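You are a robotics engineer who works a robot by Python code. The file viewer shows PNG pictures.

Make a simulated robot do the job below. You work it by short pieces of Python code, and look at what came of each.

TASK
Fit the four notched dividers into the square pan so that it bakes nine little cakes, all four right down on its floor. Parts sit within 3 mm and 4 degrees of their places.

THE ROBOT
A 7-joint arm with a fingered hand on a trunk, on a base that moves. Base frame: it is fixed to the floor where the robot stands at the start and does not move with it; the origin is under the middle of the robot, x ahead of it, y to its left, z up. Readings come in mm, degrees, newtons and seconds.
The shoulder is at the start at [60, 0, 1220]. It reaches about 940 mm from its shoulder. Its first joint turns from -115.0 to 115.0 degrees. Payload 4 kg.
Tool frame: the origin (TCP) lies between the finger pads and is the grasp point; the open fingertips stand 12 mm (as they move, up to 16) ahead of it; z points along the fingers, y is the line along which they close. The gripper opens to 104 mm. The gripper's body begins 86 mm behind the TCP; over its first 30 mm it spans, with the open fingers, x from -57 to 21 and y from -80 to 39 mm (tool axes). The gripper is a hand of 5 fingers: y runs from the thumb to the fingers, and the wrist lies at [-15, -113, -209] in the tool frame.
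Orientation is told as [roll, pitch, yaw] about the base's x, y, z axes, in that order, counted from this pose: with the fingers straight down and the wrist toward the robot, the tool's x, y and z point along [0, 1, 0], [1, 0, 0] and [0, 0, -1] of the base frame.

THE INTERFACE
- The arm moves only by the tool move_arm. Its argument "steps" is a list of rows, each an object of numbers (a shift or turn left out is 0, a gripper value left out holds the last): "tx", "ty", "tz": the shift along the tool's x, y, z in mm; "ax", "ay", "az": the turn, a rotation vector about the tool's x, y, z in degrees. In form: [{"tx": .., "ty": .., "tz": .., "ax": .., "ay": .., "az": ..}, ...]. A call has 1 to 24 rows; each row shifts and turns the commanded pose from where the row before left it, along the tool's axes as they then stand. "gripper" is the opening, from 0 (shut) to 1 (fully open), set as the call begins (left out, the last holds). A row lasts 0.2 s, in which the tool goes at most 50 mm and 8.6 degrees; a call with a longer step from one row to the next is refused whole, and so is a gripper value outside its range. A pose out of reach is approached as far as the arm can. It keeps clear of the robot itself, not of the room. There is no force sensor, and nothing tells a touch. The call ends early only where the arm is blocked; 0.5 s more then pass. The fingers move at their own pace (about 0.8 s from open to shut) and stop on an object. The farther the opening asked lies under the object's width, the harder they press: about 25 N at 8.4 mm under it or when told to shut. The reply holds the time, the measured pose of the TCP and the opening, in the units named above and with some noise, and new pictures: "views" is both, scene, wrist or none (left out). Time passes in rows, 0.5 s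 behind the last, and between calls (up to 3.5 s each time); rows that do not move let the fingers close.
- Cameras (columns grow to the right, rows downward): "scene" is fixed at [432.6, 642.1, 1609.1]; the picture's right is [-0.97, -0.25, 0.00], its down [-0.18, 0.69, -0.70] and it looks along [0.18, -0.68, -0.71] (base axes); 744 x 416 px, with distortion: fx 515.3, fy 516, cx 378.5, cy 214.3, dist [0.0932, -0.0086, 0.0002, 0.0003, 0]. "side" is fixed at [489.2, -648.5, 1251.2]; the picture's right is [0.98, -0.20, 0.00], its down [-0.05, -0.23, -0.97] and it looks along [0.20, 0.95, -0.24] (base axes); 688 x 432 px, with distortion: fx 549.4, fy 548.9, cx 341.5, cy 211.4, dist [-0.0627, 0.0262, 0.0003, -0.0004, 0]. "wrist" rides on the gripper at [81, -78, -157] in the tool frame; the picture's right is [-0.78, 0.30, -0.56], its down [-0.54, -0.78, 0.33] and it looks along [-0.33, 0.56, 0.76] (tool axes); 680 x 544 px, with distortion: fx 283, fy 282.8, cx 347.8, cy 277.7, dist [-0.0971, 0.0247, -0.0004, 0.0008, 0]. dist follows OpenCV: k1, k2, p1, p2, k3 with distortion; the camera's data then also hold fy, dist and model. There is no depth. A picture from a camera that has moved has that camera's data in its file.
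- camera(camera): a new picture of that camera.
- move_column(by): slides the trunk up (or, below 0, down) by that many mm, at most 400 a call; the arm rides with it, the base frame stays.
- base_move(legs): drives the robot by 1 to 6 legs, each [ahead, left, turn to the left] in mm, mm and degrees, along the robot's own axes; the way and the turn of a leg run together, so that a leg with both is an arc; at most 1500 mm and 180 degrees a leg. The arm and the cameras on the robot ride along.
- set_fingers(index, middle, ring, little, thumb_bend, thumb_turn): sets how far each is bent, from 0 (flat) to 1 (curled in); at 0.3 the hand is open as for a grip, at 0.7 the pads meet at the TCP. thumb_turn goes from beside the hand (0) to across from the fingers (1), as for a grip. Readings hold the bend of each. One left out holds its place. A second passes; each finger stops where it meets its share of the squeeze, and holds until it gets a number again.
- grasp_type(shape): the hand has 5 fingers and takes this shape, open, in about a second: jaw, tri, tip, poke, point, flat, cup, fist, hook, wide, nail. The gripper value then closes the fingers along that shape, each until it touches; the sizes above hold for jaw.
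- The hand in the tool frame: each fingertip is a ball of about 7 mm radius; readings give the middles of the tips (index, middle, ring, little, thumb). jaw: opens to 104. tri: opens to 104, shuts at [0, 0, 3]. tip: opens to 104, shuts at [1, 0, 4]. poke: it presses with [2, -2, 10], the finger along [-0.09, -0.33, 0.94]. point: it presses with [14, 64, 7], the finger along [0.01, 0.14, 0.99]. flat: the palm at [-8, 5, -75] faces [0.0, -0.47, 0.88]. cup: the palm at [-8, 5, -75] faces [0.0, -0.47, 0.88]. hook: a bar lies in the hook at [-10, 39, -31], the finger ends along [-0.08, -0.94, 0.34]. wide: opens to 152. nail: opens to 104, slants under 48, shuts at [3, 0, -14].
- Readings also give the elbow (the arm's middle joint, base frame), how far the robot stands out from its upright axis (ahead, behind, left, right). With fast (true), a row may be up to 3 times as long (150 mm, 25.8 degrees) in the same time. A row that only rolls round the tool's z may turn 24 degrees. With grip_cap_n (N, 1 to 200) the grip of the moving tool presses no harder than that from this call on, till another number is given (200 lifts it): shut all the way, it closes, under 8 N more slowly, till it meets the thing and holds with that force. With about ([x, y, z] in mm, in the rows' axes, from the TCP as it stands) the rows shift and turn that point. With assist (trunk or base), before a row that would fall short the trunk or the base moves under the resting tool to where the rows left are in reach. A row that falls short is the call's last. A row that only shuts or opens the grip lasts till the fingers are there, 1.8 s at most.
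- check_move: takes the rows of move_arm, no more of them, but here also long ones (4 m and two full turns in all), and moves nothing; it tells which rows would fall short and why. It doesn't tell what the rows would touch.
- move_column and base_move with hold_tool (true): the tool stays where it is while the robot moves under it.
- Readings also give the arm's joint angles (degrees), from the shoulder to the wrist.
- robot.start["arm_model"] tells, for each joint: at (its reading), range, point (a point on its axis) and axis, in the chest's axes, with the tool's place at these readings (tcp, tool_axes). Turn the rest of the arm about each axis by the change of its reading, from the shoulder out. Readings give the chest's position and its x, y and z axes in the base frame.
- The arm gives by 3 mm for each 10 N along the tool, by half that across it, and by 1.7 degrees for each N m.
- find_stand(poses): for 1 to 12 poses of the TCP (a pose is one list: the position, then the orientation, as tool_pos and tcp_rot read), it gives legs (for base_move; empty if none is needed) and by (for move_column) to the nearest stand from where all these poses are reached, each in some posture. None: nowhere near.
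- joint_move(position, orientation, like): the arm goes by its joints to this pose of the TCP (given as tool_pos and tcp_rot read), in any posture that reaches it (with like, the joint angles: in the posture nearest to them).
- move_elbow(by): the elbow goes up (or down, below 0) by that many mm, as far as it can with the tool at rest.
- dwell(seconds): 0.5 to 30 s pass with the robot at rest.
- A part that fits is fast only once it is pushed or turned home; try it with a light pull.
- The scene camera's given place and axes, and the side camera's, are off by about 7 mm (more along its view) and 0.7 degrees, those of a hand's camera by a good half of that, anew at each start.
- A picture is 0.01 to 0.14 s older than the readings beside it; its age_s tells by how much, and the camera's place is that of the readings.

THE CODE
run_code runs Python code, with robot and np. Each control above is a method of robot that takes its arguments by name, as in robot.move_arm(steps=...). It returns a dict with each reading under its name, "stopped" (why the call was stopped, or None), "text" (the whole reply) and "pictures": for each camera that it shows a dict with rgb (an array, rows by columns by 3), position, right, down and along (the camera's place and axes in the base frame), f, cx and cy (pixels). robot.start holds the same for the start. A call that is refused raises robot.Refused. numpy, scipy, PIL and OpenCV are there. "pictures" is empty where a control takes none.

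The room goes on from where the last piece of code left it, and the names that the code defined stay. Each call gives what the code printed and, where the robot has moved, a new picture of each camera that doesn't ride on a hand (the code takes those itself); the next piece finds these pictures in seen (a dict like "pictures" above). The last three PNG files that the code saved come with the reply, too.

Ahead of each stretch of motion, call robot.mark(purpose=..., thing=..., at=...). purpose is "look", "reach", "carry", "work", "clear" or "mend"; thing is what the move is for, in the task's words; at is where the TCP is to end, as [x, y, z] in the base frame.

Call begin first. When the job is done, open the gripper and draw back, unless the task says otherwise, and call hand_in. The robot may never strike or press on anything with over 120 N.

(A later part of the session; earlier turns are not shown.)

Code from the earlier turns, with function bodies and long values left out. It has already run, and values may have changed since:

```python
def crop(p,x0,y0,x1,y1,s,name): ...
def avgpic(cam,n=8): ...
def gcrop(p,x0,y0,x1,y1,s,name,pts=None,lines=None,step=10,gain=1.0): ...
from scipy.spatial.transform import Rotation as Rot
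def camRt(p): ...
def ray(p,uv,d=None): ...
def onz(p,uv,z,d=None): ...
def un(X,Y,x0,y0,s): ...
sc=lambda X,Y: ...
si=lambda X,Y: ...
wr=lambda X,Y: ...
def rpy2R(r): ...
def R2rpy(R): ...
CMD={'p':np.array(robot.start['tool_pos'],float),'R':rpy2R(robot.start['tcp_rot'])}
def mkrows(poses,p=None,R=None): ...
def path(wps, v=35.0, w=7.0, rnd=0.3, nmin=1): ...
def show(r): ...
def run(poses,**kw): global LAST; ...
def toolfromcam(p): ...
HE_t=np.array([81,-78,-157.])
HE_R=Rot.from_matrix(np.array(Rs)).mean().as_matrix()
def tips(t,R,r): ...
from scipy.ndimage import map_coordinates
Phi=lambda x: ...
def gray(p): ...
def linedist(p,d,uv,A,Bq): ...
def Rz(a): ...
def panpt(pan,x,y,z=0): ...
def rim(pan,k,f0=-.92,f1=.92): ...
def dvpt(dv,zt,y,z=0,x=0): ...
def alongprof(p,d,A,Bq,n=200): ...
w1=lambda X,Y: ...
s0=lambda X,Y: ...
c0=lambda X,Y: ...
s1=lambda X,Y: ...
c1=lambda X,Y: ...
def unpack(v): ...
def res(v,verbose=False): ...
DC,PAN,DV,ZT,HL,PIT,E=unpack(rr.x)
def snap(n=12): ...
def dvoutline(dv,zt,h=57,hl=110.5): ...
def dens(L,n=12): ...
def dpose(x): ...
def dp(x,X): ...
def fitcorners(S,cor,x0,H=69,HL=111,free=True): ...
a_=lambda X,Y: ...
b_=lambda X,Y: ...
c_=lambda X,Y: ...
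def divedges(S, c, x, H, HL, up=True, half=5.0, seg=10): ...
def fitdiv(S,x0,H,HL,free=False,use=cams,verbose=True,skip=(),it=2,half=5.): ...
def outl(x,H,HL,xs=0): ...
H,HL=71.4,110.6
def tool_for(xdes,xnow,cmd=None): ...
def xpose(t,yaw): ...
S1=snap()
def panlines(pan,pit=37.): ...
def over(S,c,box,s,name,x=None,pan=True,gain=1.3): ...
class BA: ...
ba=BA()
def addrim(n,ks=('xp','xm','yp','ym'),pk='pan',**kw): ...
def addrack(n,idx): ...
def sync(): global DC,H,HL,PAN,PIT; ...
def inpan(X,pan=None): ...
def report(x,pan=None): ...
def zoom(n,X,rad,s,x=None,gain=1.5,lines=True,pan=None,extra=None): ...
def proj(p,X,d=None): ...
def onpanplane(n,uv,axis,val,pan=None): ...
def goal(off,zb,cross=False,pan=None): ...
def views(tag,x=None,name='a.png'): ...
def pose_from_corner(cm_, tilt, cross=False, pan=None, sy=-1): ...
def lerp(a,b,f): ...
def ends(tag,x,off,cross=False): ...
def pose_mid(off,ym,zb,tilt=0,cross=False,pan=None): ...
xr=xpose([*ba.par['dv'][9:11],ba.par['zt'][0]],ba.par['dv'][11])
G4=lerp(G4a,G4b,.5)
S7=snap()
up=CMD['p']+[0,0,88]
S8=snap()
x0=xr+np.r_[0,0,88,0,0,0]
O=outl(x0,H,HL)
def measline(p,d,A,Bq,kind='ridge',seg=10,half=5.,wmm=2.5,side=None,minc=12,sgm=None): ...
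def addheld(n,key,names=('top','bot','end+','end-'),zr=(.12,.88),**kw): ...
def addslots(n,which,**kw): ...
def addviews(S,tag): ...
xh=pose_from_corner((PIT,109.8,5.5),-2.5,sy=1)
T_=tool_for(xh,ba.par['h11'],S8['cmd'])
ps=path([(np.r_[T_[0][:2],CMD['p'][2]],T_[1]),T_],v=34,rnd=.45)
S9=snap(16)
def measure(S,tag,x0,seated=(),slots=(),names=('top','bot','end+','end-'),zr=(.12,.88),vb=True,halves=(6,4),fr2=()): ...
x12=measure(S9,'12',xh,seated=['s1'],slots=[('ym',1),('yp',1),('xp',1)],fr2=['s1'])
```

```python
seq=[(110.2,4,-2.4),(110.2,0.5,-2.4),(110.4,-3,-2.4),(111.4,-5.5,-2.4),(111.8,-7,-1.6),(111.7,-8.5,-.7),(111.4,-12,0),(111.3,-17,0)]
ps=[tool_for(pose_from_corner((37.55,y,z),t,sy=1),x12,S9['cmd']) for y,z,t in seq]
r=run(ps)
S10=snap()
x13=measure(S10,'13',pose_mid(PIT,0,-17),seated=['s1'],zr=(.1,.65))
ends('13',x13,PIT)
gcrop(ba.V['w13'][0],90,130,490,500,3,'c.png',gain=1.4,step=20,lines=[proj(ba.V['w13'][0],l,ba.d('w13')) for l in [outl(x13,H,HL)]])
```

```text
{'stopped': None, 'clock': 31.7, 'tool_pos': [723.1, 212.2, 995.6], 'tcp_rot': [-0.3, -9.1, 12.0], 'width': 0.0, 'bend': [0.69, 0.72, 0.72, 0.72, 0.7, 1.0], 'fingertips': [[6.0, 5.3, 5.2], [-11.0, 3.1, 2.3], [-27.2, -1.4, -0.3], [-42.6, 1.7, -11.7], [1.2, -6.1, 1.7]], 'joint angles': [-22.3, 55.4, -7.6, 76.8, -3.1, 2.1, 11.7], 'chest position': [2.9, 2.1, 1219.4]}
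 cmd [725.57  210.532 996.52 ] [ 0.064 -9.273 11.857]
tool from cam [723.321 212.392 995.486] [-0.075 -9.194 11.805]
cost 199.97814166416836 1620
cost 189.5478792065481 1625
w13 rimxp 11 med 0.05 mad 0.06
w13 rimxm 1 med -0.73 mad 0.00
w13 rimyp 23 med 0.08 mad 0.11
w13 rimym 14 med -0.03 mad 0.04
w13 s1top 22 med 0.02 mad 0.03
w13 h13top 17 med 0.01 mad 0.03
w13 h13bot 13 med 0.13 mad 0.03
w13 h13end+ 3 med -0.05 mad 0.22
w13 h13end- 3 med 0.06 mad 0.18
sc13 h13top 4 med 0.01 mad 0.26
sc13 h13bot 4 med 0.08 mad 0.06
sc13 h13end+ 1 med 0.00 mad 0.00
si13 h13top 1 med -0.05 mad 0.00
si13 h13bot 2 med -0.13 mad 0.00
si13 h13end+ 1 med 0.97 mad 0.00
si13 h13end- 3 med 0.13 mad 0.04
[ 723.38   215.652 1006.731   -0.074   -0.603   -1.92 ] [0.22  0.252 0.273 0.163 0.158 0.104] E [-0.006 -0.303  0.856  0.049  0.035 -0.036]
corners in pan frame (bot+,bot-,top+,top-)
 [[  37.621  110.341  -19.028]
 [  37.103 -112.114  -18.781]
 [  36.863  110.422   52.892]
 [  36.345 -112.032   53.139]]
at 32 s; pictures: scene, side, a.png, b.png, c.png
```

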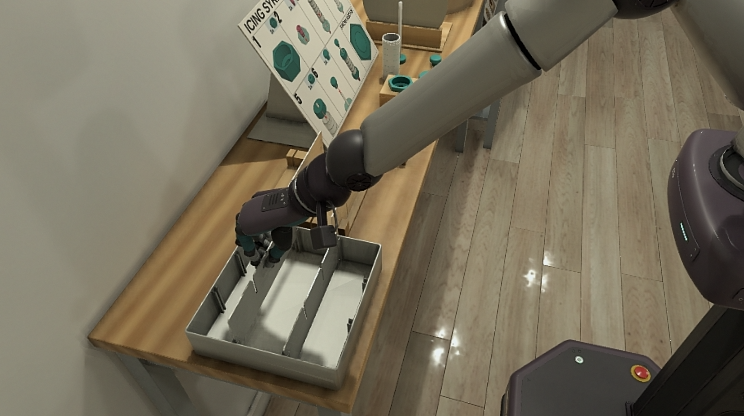

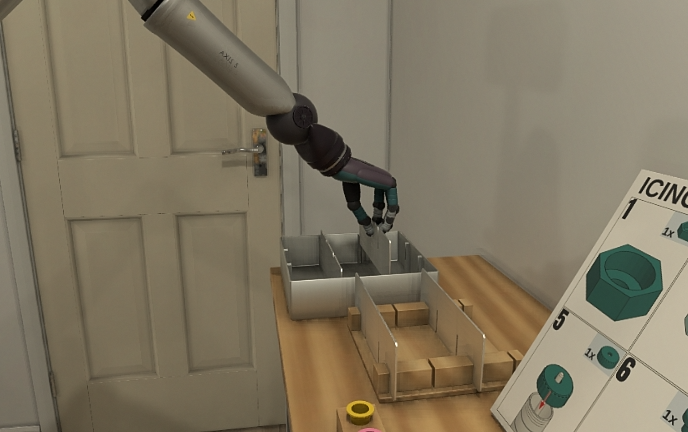

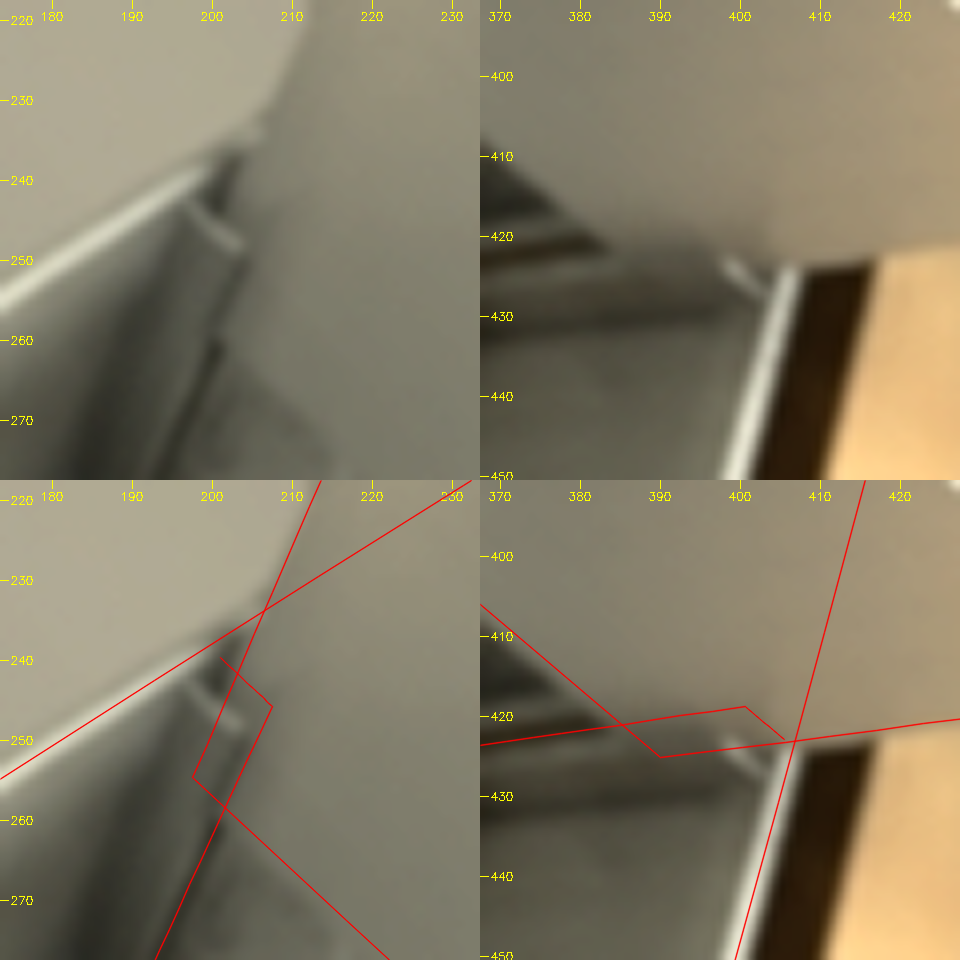

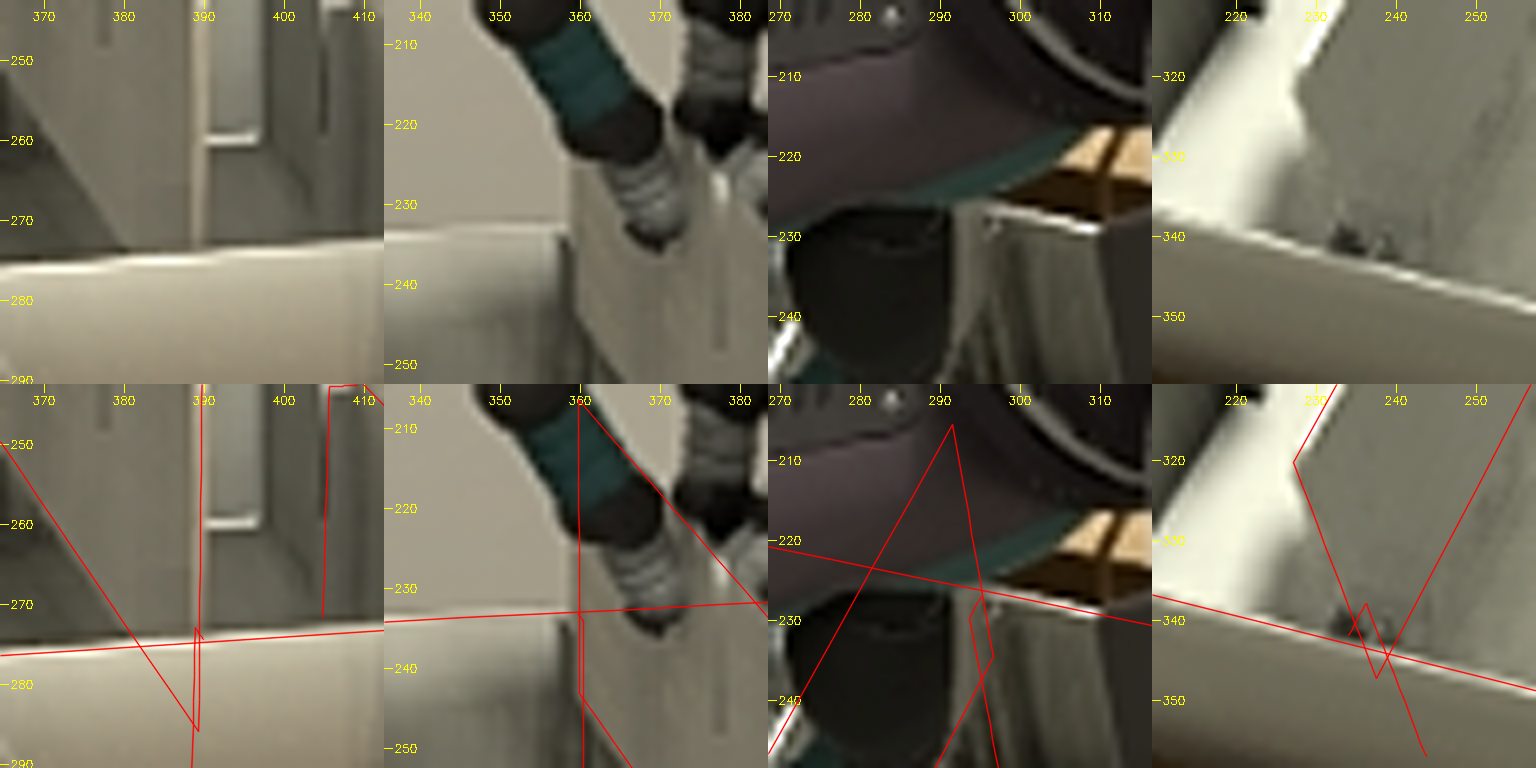

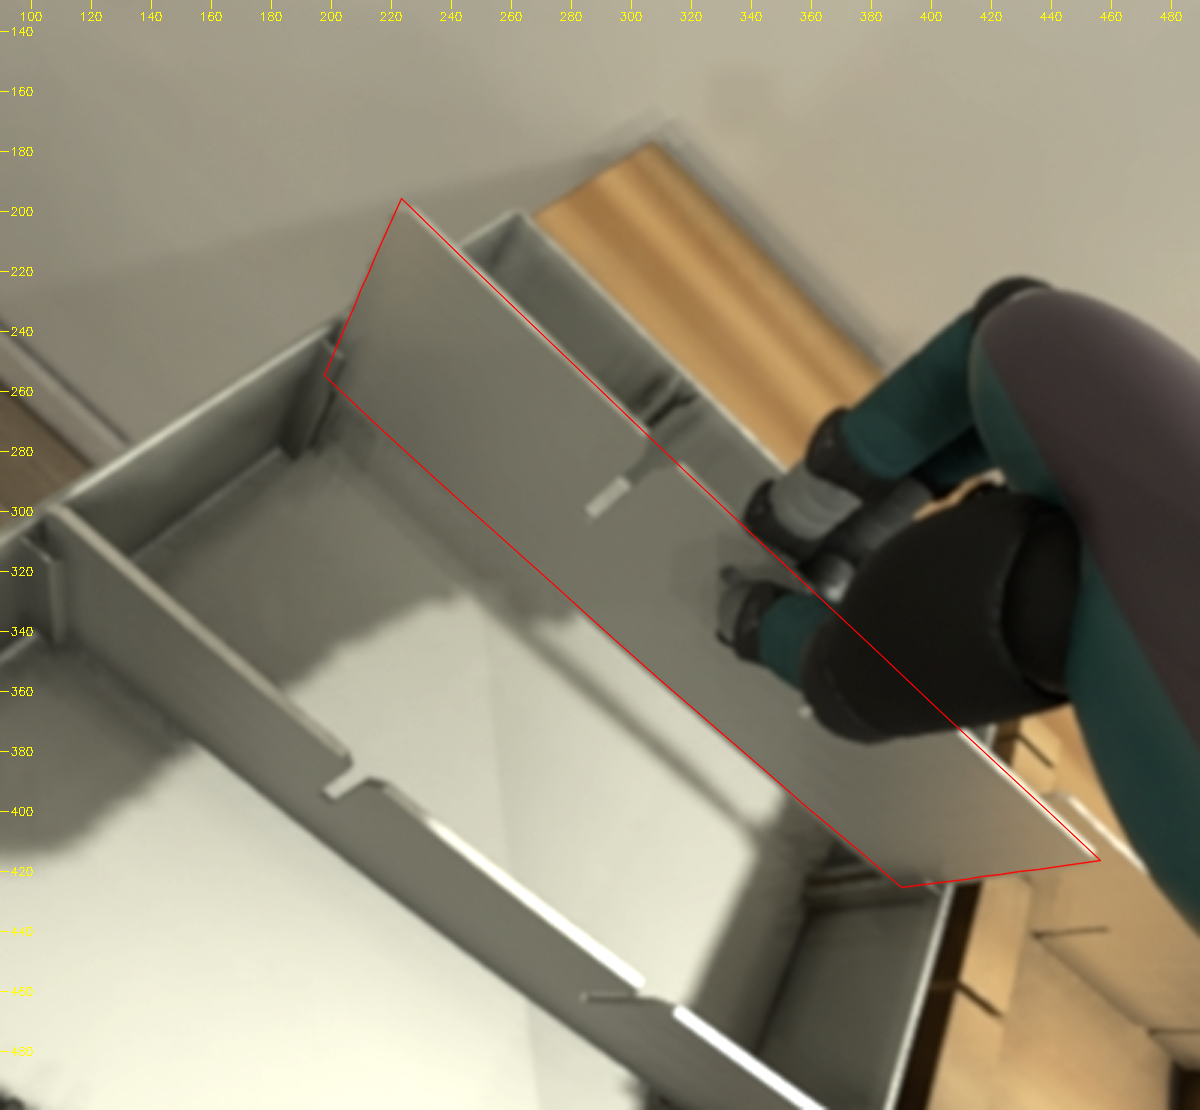

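```python
A_=tool_for(pose_mid(37.5,0,-23),x13,S10['cmd']); B_=tool_for(pose_mid(37.5,0,-59.3),x13,S10['cmd'])
ps=[A_]+[lerp(A_,B_,f) for f in(.2,.45,.7,.9,1)]
r=run(ps)
S11=snap()
x14=measure(S11,'14',pose_mid(PIT,0,-58.5),seated=['s1'],names=('top','bot'),halves=(5,4))
gcrop(ba.V['w14'][0],90,130,490,500,3,'c.png',gain=1.4,step=20,lines=[proj(ba.V['w14'][0],l,ba.d('w14')) for l in [outl(x14,H,HL)]])
gcrop(S11['side'],270,190,450,330,7,'b.png',gain=1.3,step=20)
```

```text
{'stopped': None, 'clock': 33.5, 'tool_pos': [723.8, 210.8, 955.6], 'tcp_rot': [0.3, -8.6, 12.0], 'width': 0.0, 'bend': [0.69, 0.72, 0.72, 0.72, 0.7, 1.0], 'fingertips': [[6.0, 5.3, 5.2], [-9.7, 2.5, 2.9], [-27.2, -1.4, -0.3], [-42.6, 1.7, -11.7], [1.2, -6.1, 1.7]], 'joint angles': [-21.8, 60.2, -7.0, 75.0, -2.8, -0.5, 11.7], 'chest position': [2.8, 2.0, 1219.4]}
 cmd [726.395 211.328 956.099] [ 0.272 -8.701 11.957]
tool from cam [725.166 211.043 954.522] [ 0.285 -8.708 11.863]
cost 209.66688972301287 1737
cost 204.1615091476722 1766
w14 rimxp 14 med 0.10 mad 0.04
w14 rimyp 34 med 0.07 mad 0.07
w14 rimym 18 med 0.02 mad 0.02
w14 s1top 25 med -0.11 mad 0.09
w14 h14top 16 med -0.04 mad 0.02
w14 h14bot 11 med -0.05 mad 0.11
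sc14 h14top 4 med -0.01 mad 0.05
sc14 h14bot 4 med -0.06 mad 0.08
si14 h14top 2 med 0.56 mad 0.29
si14 h14bot 1 med 0.16 mad 0.00
[723.857 216.45  968.048  -0.283  -0.227  -2.192] [0.637 4.996 0.747 0.52  0.248 0.408] E [-0.575 -2.017 -0.655 -0.092 -0.002  0.004]
corners in pan frame (bot+,bot-,top+,top-)
 [[  38.133  110.88   -58.13 ]
 [  36.558 -111.567  -57.048]
 [  37.843  111.231   13.792]
 [  36.269 -111.216   14.874]]
at 33 s; pictures: scene, side, c.png, b.png
```

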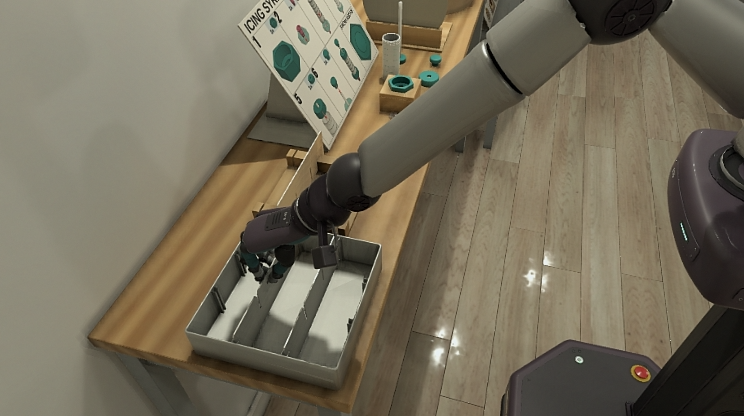

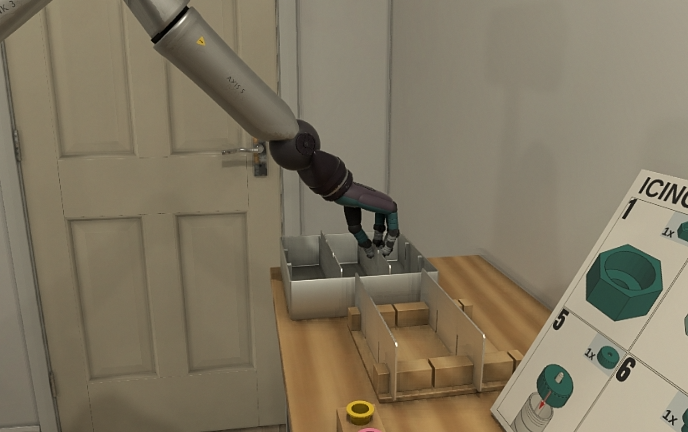

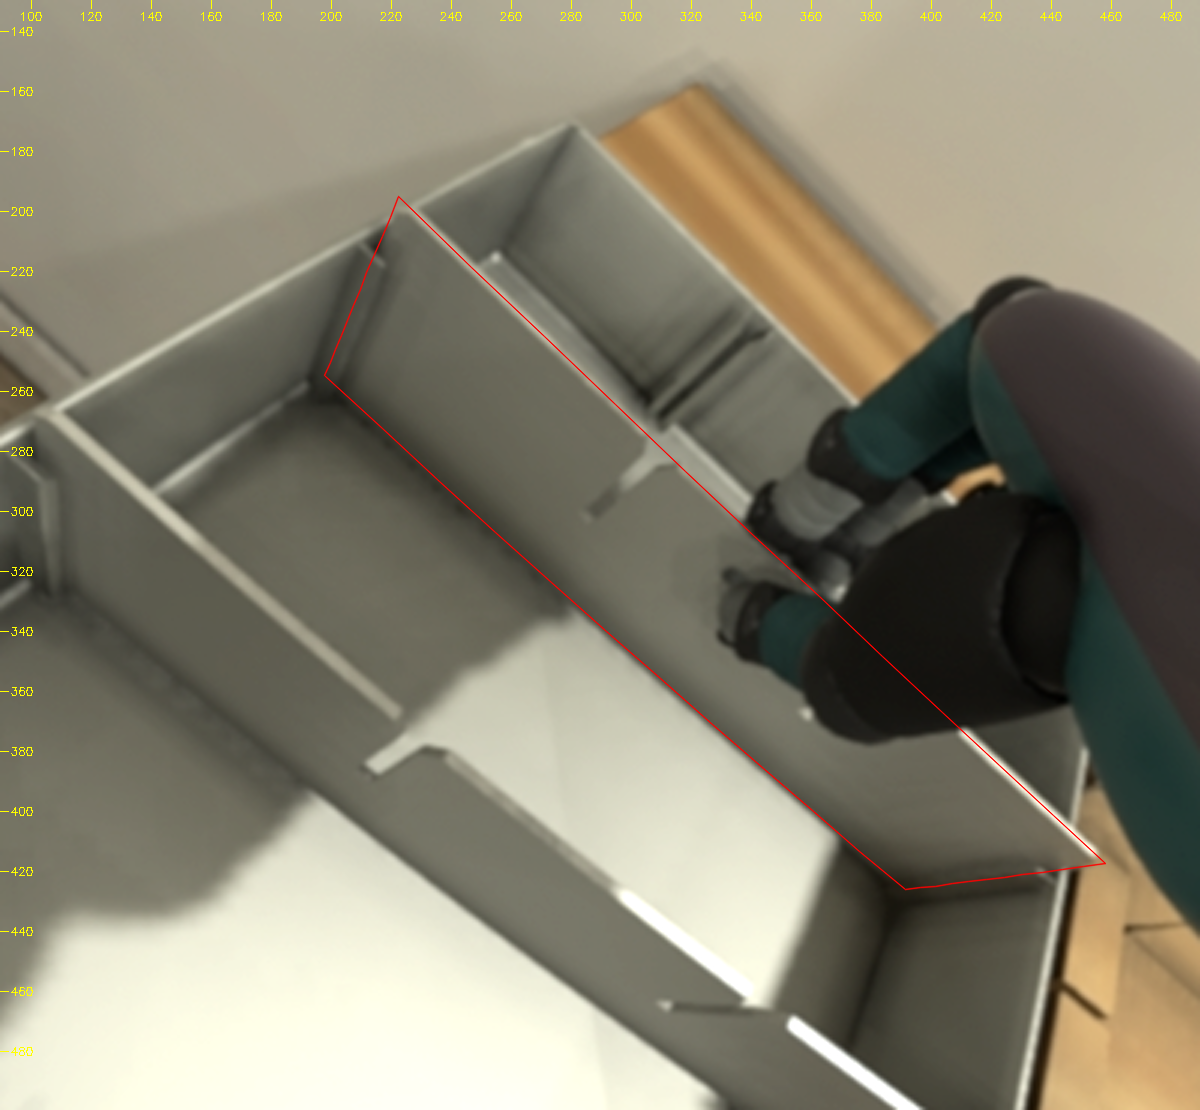

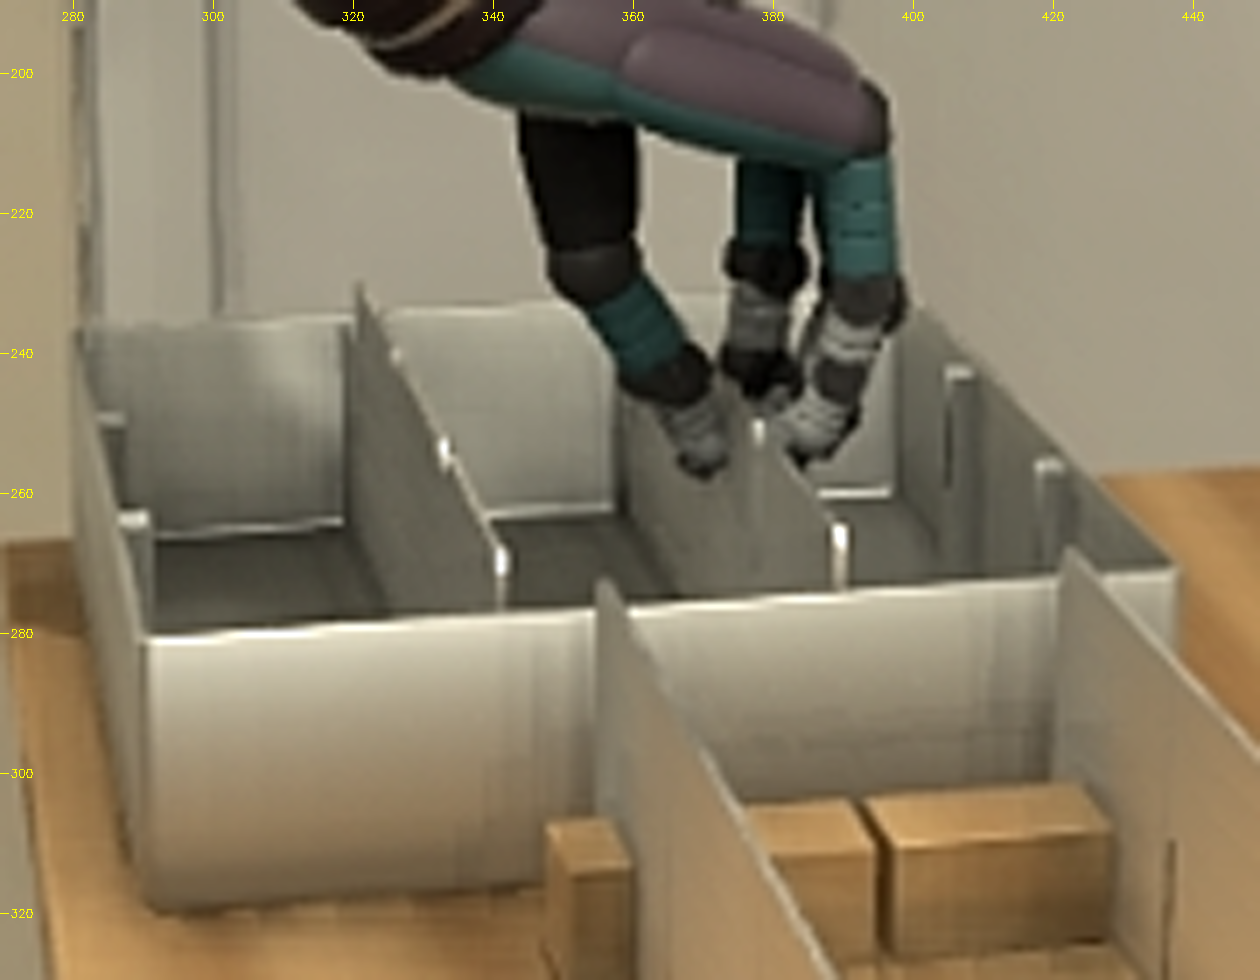

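```python
def tooltrue(S,tag):
    p=S['wrist']; R,t=camRt(p); e=ba.par['E_w'+tag]; t=t+R@e[:3]; R=R@Rot.from_rotvec(np.radians(e[3:])).as_matrix(); Rt=R@HE_R.T
    return t-Rt@HE_t,Rt
def tipsindiv(S,tag,x):
    t,R=tooltrue(S,tag); td,Rd=dpose(x); return (tips(t,R,S['r'])-td)@Rd
print(tipsindiv(S9,'12',x12)); print(tipsindiv(S1,'4',ba.par['h4']))
x3=xpose([*ba.par['dv'][6:8],ba.par['zt'][0]],ba.par['dv'][8])
G3=tool_for(x3,xr,dict(p=G4[0],R=G4[1])); G3=(G3[0]+Rz(x3[5])@[0,19,0],Rz(0.7)@G3[1]); print(G3[0],R2rpy(G3[1]))
up=CMD['p']+[0,0,58]
psA=path([(up,CMD['R']),(G3[0]+[0,0,56],G3[1]),G3],v=36,rnd=.42); print(len(psA)); print(np.round([p for p,R in psA]))
for off in(PIT,-PIT):
    T1_=tool_for(pose_mid(off,0,25,0,True),x3,dict(p=G3[0],R=G3[1])); print(T1_[0],R2rpy(T1_[1]))
    print(robot.check_move(steps=mkrows([(up,CMD['R']),(G3[0]+[0,0,56],G3[1]),G3,(G3[0]+[0,0,88],G3[1]),T1_,(T1_[0]-[0,0,85],T1_[1])]))['text'])
```

```text
[[  5.088   3.898 -15.469]
 [  6.501 -13.262 -13.063]
 [  5.567 -30.161 -11.325]
 [ 10.351 -44.917   0.341]
 [ -5.276  -3.545 -13.905]]
[[  4.727   7.173 -14.59 ]
 [  5.918 -11.502 -13.009]
 [  7.094 -26.456 -10.463]
 [  7.084 -40.969   2.854]
 [ -5.359   0.128 -14.311]]
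[761.272 -13.995 958.791] [-1.285 -9.788 12.251]
11
[[ 726.  211.  970.]
 [ 727.  211.  997.]
 [ 731.  185. 1014.]
 [ 736.  151. 1014.]
 [ 741.  117. 1014.]
 [ 746.   83. 1014.]
 [ 752.   48. 1015.]
 [ 757.   14. 1015.]
 [ 761.  -13. 1000.]
 [ 761.  -14.  973.]
 [ 761.  -14.  959.]]
[ 670.466  257.507 1039.125] [ -1.285  -9.788 102.358]
every row is in reach
fingertips at the last pose, as now bent (base frame): [[661.0, 262.0, 950.0], [677.0, 263.0, 953.0], [695.0, 263.0, 954.0], [710.0, 267.0, 967.0], [669.0, 252.0, 951.0]]
[ 668.123  182.394 1039.125] [ -1.285  -9.788 102.358]
every row is in reach
fingertips at the last pose, as now bent (base frame): [[659.0, 187.0, 950.0], [675.0, 188.0, 953.0], [693.0, 187.0, 955.0], [708.0, 192.0, 967.0], [666.0, 177.0, 951.0]]
at 33 s; pictures: scene, side
```

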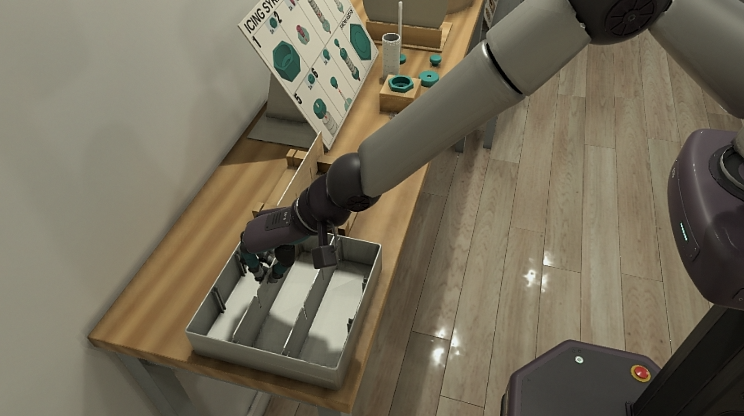

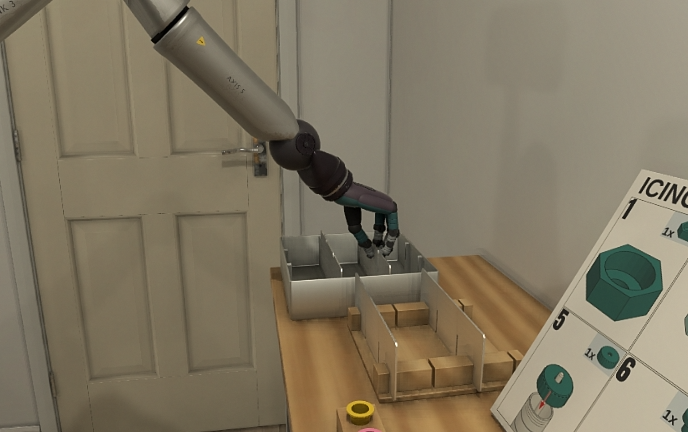

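```python
G3=tool_for(x3,xr,dict(p=G4[0],R=G4[1])); G3=(G3[0]+Rz(x3[5])@[0,17.5,0],Rz(0.7)@G3[1])
robot.mark(purpose='clear',thing='second notch-up divider',at=up.tolist())
r=run([(CMD['p'].copy(),CMD['R'].copy())],gripper=0.25)
ps=path([(up,CMD['R']),(G3[0]+[0,0,56],G3[1]),G3],v=36,rnd=.42)
robot.mark(purpose='reach',thing='first notch-down divider',at=G3[0].tolist())
r=run(ps)
S12=snap()
O=outl(x3,H,HL)
gcrop(S12['wrist'],90,130,490,500,3,'a.png',gain=1.3,step=20,lines=[proj(S12['wrist'],O,DC['wrist'])])
gcrop(S12['side'],270,190,550,410,5,'b.png',gain=1.3,step=20)
gcrop(S12['scene'],175,100,395,400,4,'c.png',gain=1.2,step=20)
```

```text
{'stopped': None, 'clock': 34.7, 'tool_pos': [723.9, 210.5, 955.8], 'tcp_rot': [0.3, -8.6, 12.0], 'width': 27.3, 'bend': [0.59, 0.6, 0.6, 0.6, 0.59, 1.0], 'fingertips': [[5.9, 21.0, 4.0], [-10.7, 19.9, 3.4], [-27.5, 19.8, 1.4], [-42.9, 22.0, -11.8], [0.7, -22.4, 3.6]], 'joint angles': [-21.7, 60.2, -7.0, 75.0, -2.8, -0.5, 11.7], 'chest position': [2.7, 2.0, 1219.4]}
 cmd [726.395 211.328 956.099] [ 0.272 -8.701 11.957]
{'stopped': None, 'clock': 37.4, 'tool_pos': [760.7, -15.9, 957.1], 'tcp_rot': [-1.4, -9.9, 12.3], 'width': 27.4, 'bend': [0.6, 0.6, 0.6, 0.6, 0.59, 1.0], 'fingertips': [[5.8, 19.8, 4.0], [-10.7, 19.9, 3.4], [-27.0, 20.4, 1.9], [-42.9, 22.0, -11.8], [-0.4, -21.7, 2.9]], 'joint angles': [19.3, 63.5, 22.9, 72.8, -16.8, 2.0, -13.0], 'chest position': [3.1, 0.5, 1219.9]}
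 cmd [761.222 -15.494 958.791] [-1.285 -9.788 12.251]
tool from cam [761.46  -15.456 958.433] [-1.344 -9.995 12.186]
at 37 s; pictures: scene, side, a.png, b.png, c.png
```

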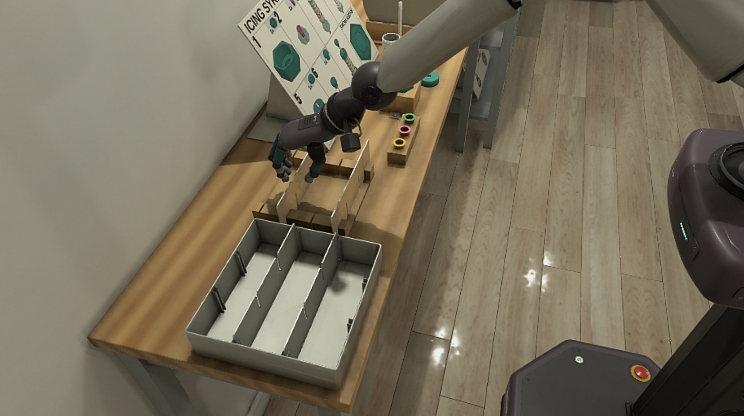

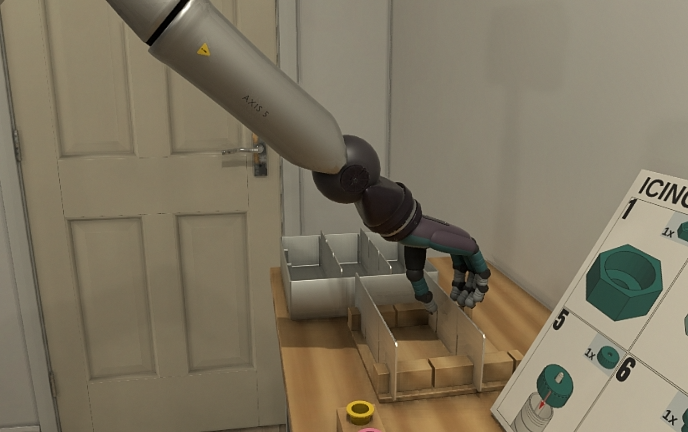

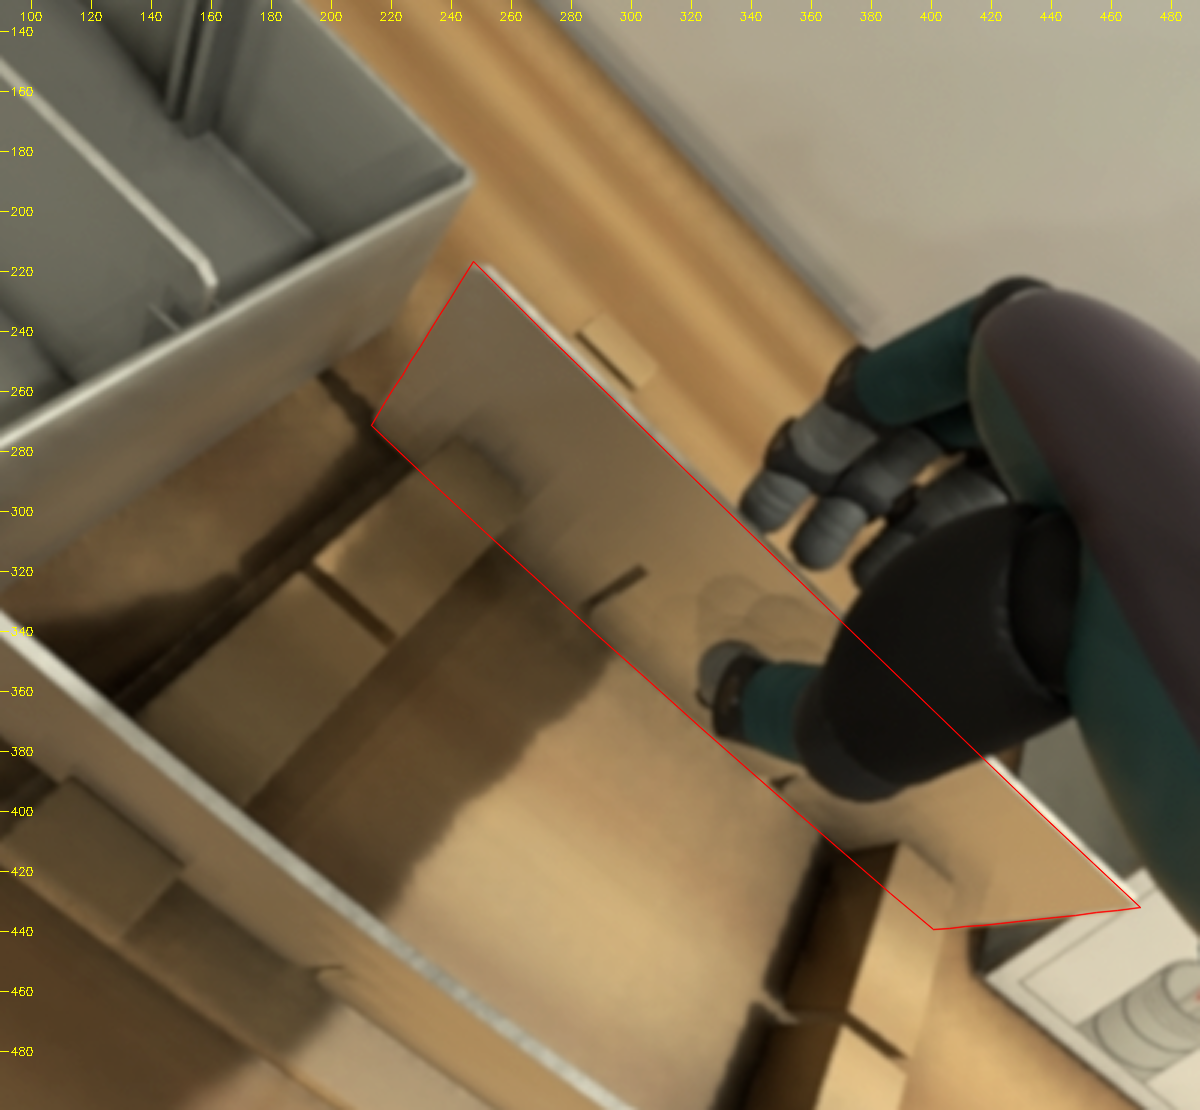

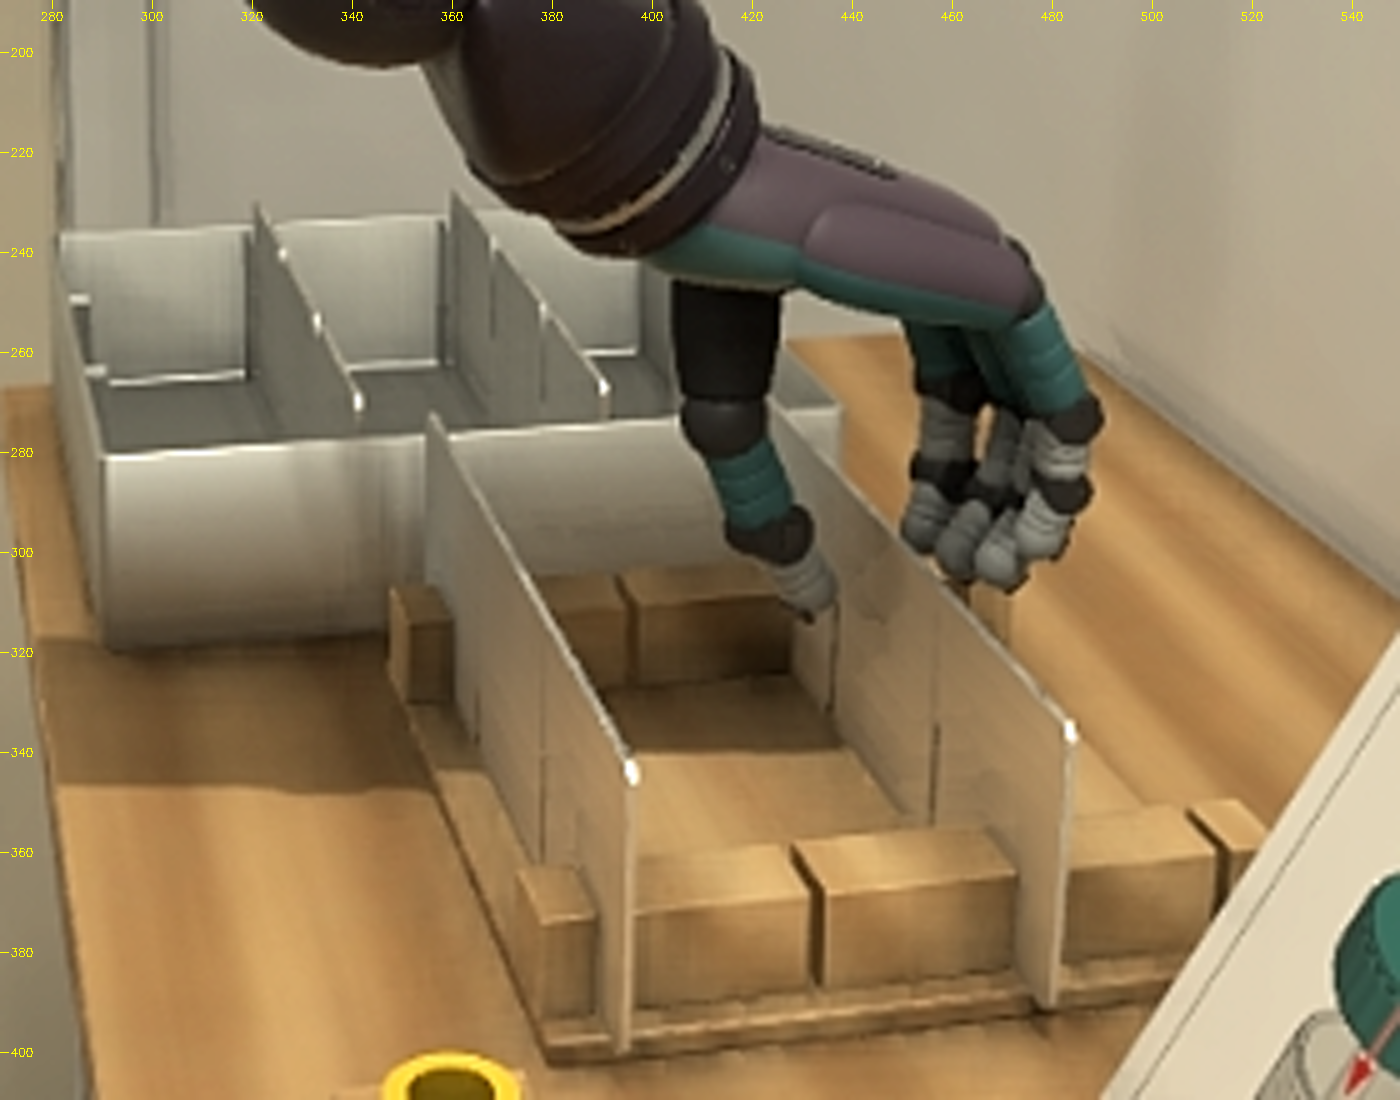

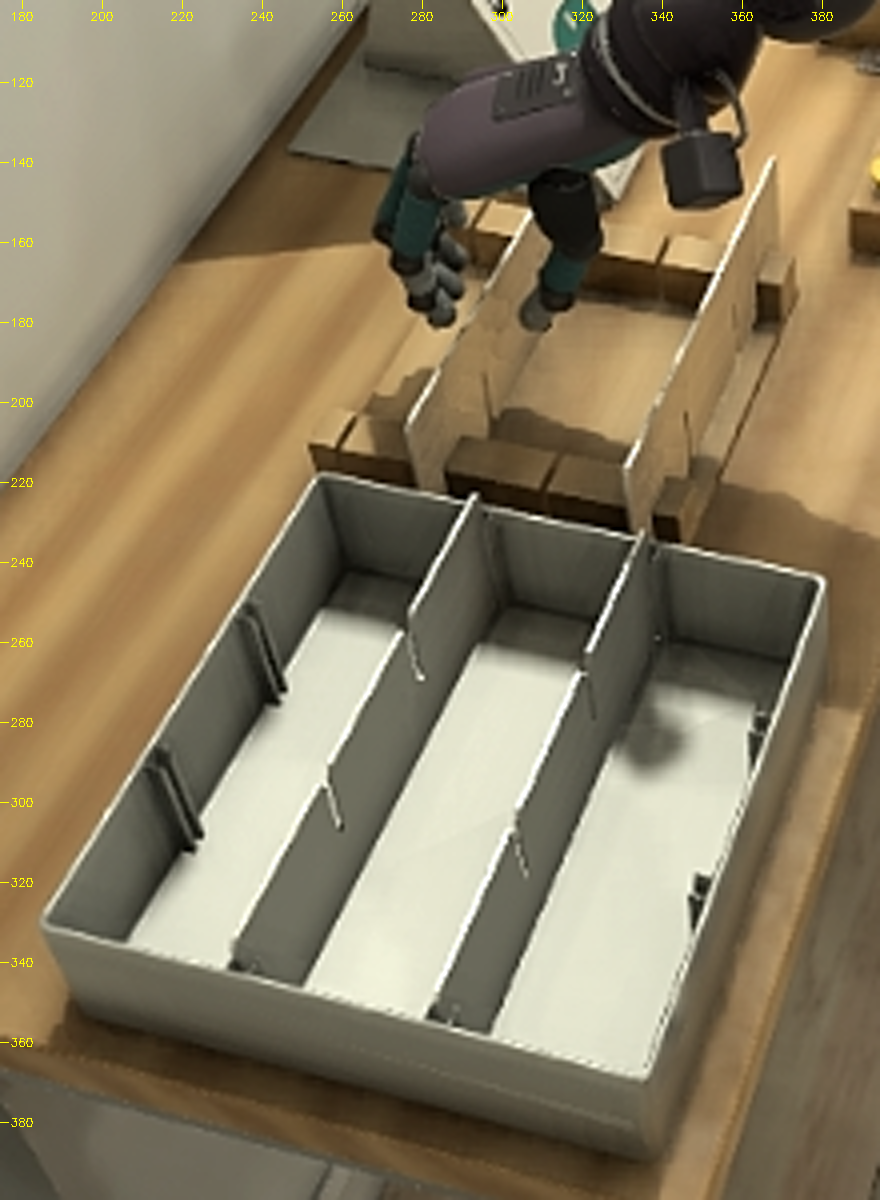

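```python
r=run([(CMD['p'].copy(),CMD['R'].copy())],gripper=0.0)
up=CMD['p']+[0,0,92]
robot.mark(purpose='carry',thing='first notch-down divider',at=up.tolist())
r=run(path([(up,CMD['R'])],v=20))
S13=snap()
x0=x3+np.r_[0,2,92,0,0,0]
addviews(S12,'15'); ba.add('s2',pose_mid(PIT,0,-58.5),[2,2,2,.5,.3,.5])
addrim('w15',('xp','ym'),half=6); addrack('w15',(0,2)); addslots('w15',[('xp',-1)]); addheld('w15','s2',('top',))
for k in('s1','s2'): addheld('sc15',k,('top','bot'),half=4); addheld('si15',k,('top',),half=4)
ba.solve(['s1','s2','E_w15']); report(ba.par['s1']); report(ba.par['s2'])
x16=measure(S13,'16',x0,halves=(7,5,4))
print(tipsindiv(S13,'16',x16))
O=outl(x16,H,HL)
gcrop(S13['wrist'],130,130,490,460,4,'a.png',gain=1.3,step=20,lines=[proj(S13['wrist'],O,ba.d('w16'))])
gcrop(S13['side'],380,170,520,350,6,'b.png',gain=1.3,step=20,lines=[proj(S13['side'],O,DC['side'])])
```

```text
{'stopped': None, 'clock': 39.4, 'tool_pos': [759.9, -15.2, 957.3], 'tcp_rot': [-1.3, -9.7, 12.1], 'width': 0.1, 'bend': [0.7, 0.71, 0.72, 0.72, 0.69, 1.0], 'fingertips': [[5.6, 6.3, 3.2], [-9.1, 2.9, 2.8], [-28.1, -0.7, 0.0], [-42.7, 2.1, -11.8], [1.7, -5.7, 2.1]], 'joint angles': [19.2, 63.5, 22.8, 72.8, -16.8, 1.9, -12.9], 'chest position': [3.3, 0.4, 1219.9]}
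 cmd [761.222 -15.494 958.791] [-1.285 -9.788 12.251]
{'stopped': None, 'clock': 41.3, 'tool_pos': [759.3, -15.0, 1051.7], 'tcp_rot': [-1.3, -9.8, 12.1], 'width': 0.1, 'bend': [0.7, 0.71, 0.72, 0.72, 0.69, 1.0], 'fingertips': [[6.2, 5.6, 4.2], [-7.4, 2.3, 3.2], [-27.1, -1.1, 0.2], [-42.7, 2.1, -11.8], [1.7, -5.7, 2.1]], 'joint angles': [20.8, 53.4, 25.3, 74.5, -15.2, 10.5, -12.1], 'chest position': [3.1, 0.4, 1219.9]}
 cmd [ 761.222  -15.494 1050.791] [-1.285 -9.788 12.251]
tool from cam [ 759.66   -14.7   1051.068] [-1.408 -9.906 12.175]
cost 208.60147523060192 1854
corners in pan frame (bot+,bot-,top+,top-)
 [[ -37.291  111.128  -58.801]
 [ -37.024 -111.327  -58.445]
 [ -37.332  111.243   13.123]
 [ -37.065 -111.212   13.479]]
corners in pan frame (bot+,bot-,top+,top-)
 [[  38.587  111.38   -58.391]
 [  37.952 -111.074  -58.866]
 [  38.533  111.226   13.532]
 [  37.898 -111.227   13.057]]
cost 239.68829413652594 1994
cost 230.72253552810903 1998
cost 225.62312734413712 1996
w16 rimxp 19 med 0.03 mad 0.09
w16 rimym 47 med 0.04 mad 0.10
w16 h16top 17 med 0.03 mad 0.04
w16 h16bot 15 med 0.04 mad 0.15
w16 h16end+ 5 med 0.05 mad 0.04
w16 h16end- 3 med 0.10 mad 0.05
sc16 h16top 3 med -0.38 mad 0.34
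sc16 h16bot 6 med 0.10 mad 0.06
sc16 h16end+ 1 med -0.13 mad 0.00
si16 h16top 3 med 0.11 mad 0.31
si16 h16bot 2 med 0.02 mad 0.02
si16 h16end+ 3 med -0.05 mad 0.05
si16 h16end- 6 med -0.00 mad 0.08
[ 758.368  -29.256 1064.578    0.347    0.755   -3.129] [0.215 0.242 0.265 0.118 0.162 0.072] E [ 0.094 -0.124 -0.199 -0.088  0.084  0.031]
corners in pan frame (bot+,bot-,top+,top-)
 [[  80.873 -132.877   39.579]
 [  75.652 -355.267   38.314]
 [  81.822 -133.308  111.495]
 [  76.601 -355.698  110.23 ]]
[[  5.026  21.712 -16.591]
 [  5.213   7.709 -15.749]
 [  6.505 -12.241 -12.751]
 [ 11.329 -26.653   0.157]
 [ -4.921  14.405 -16.443]]
at 41 s; pictures: scene, side, a.png, b.png
```

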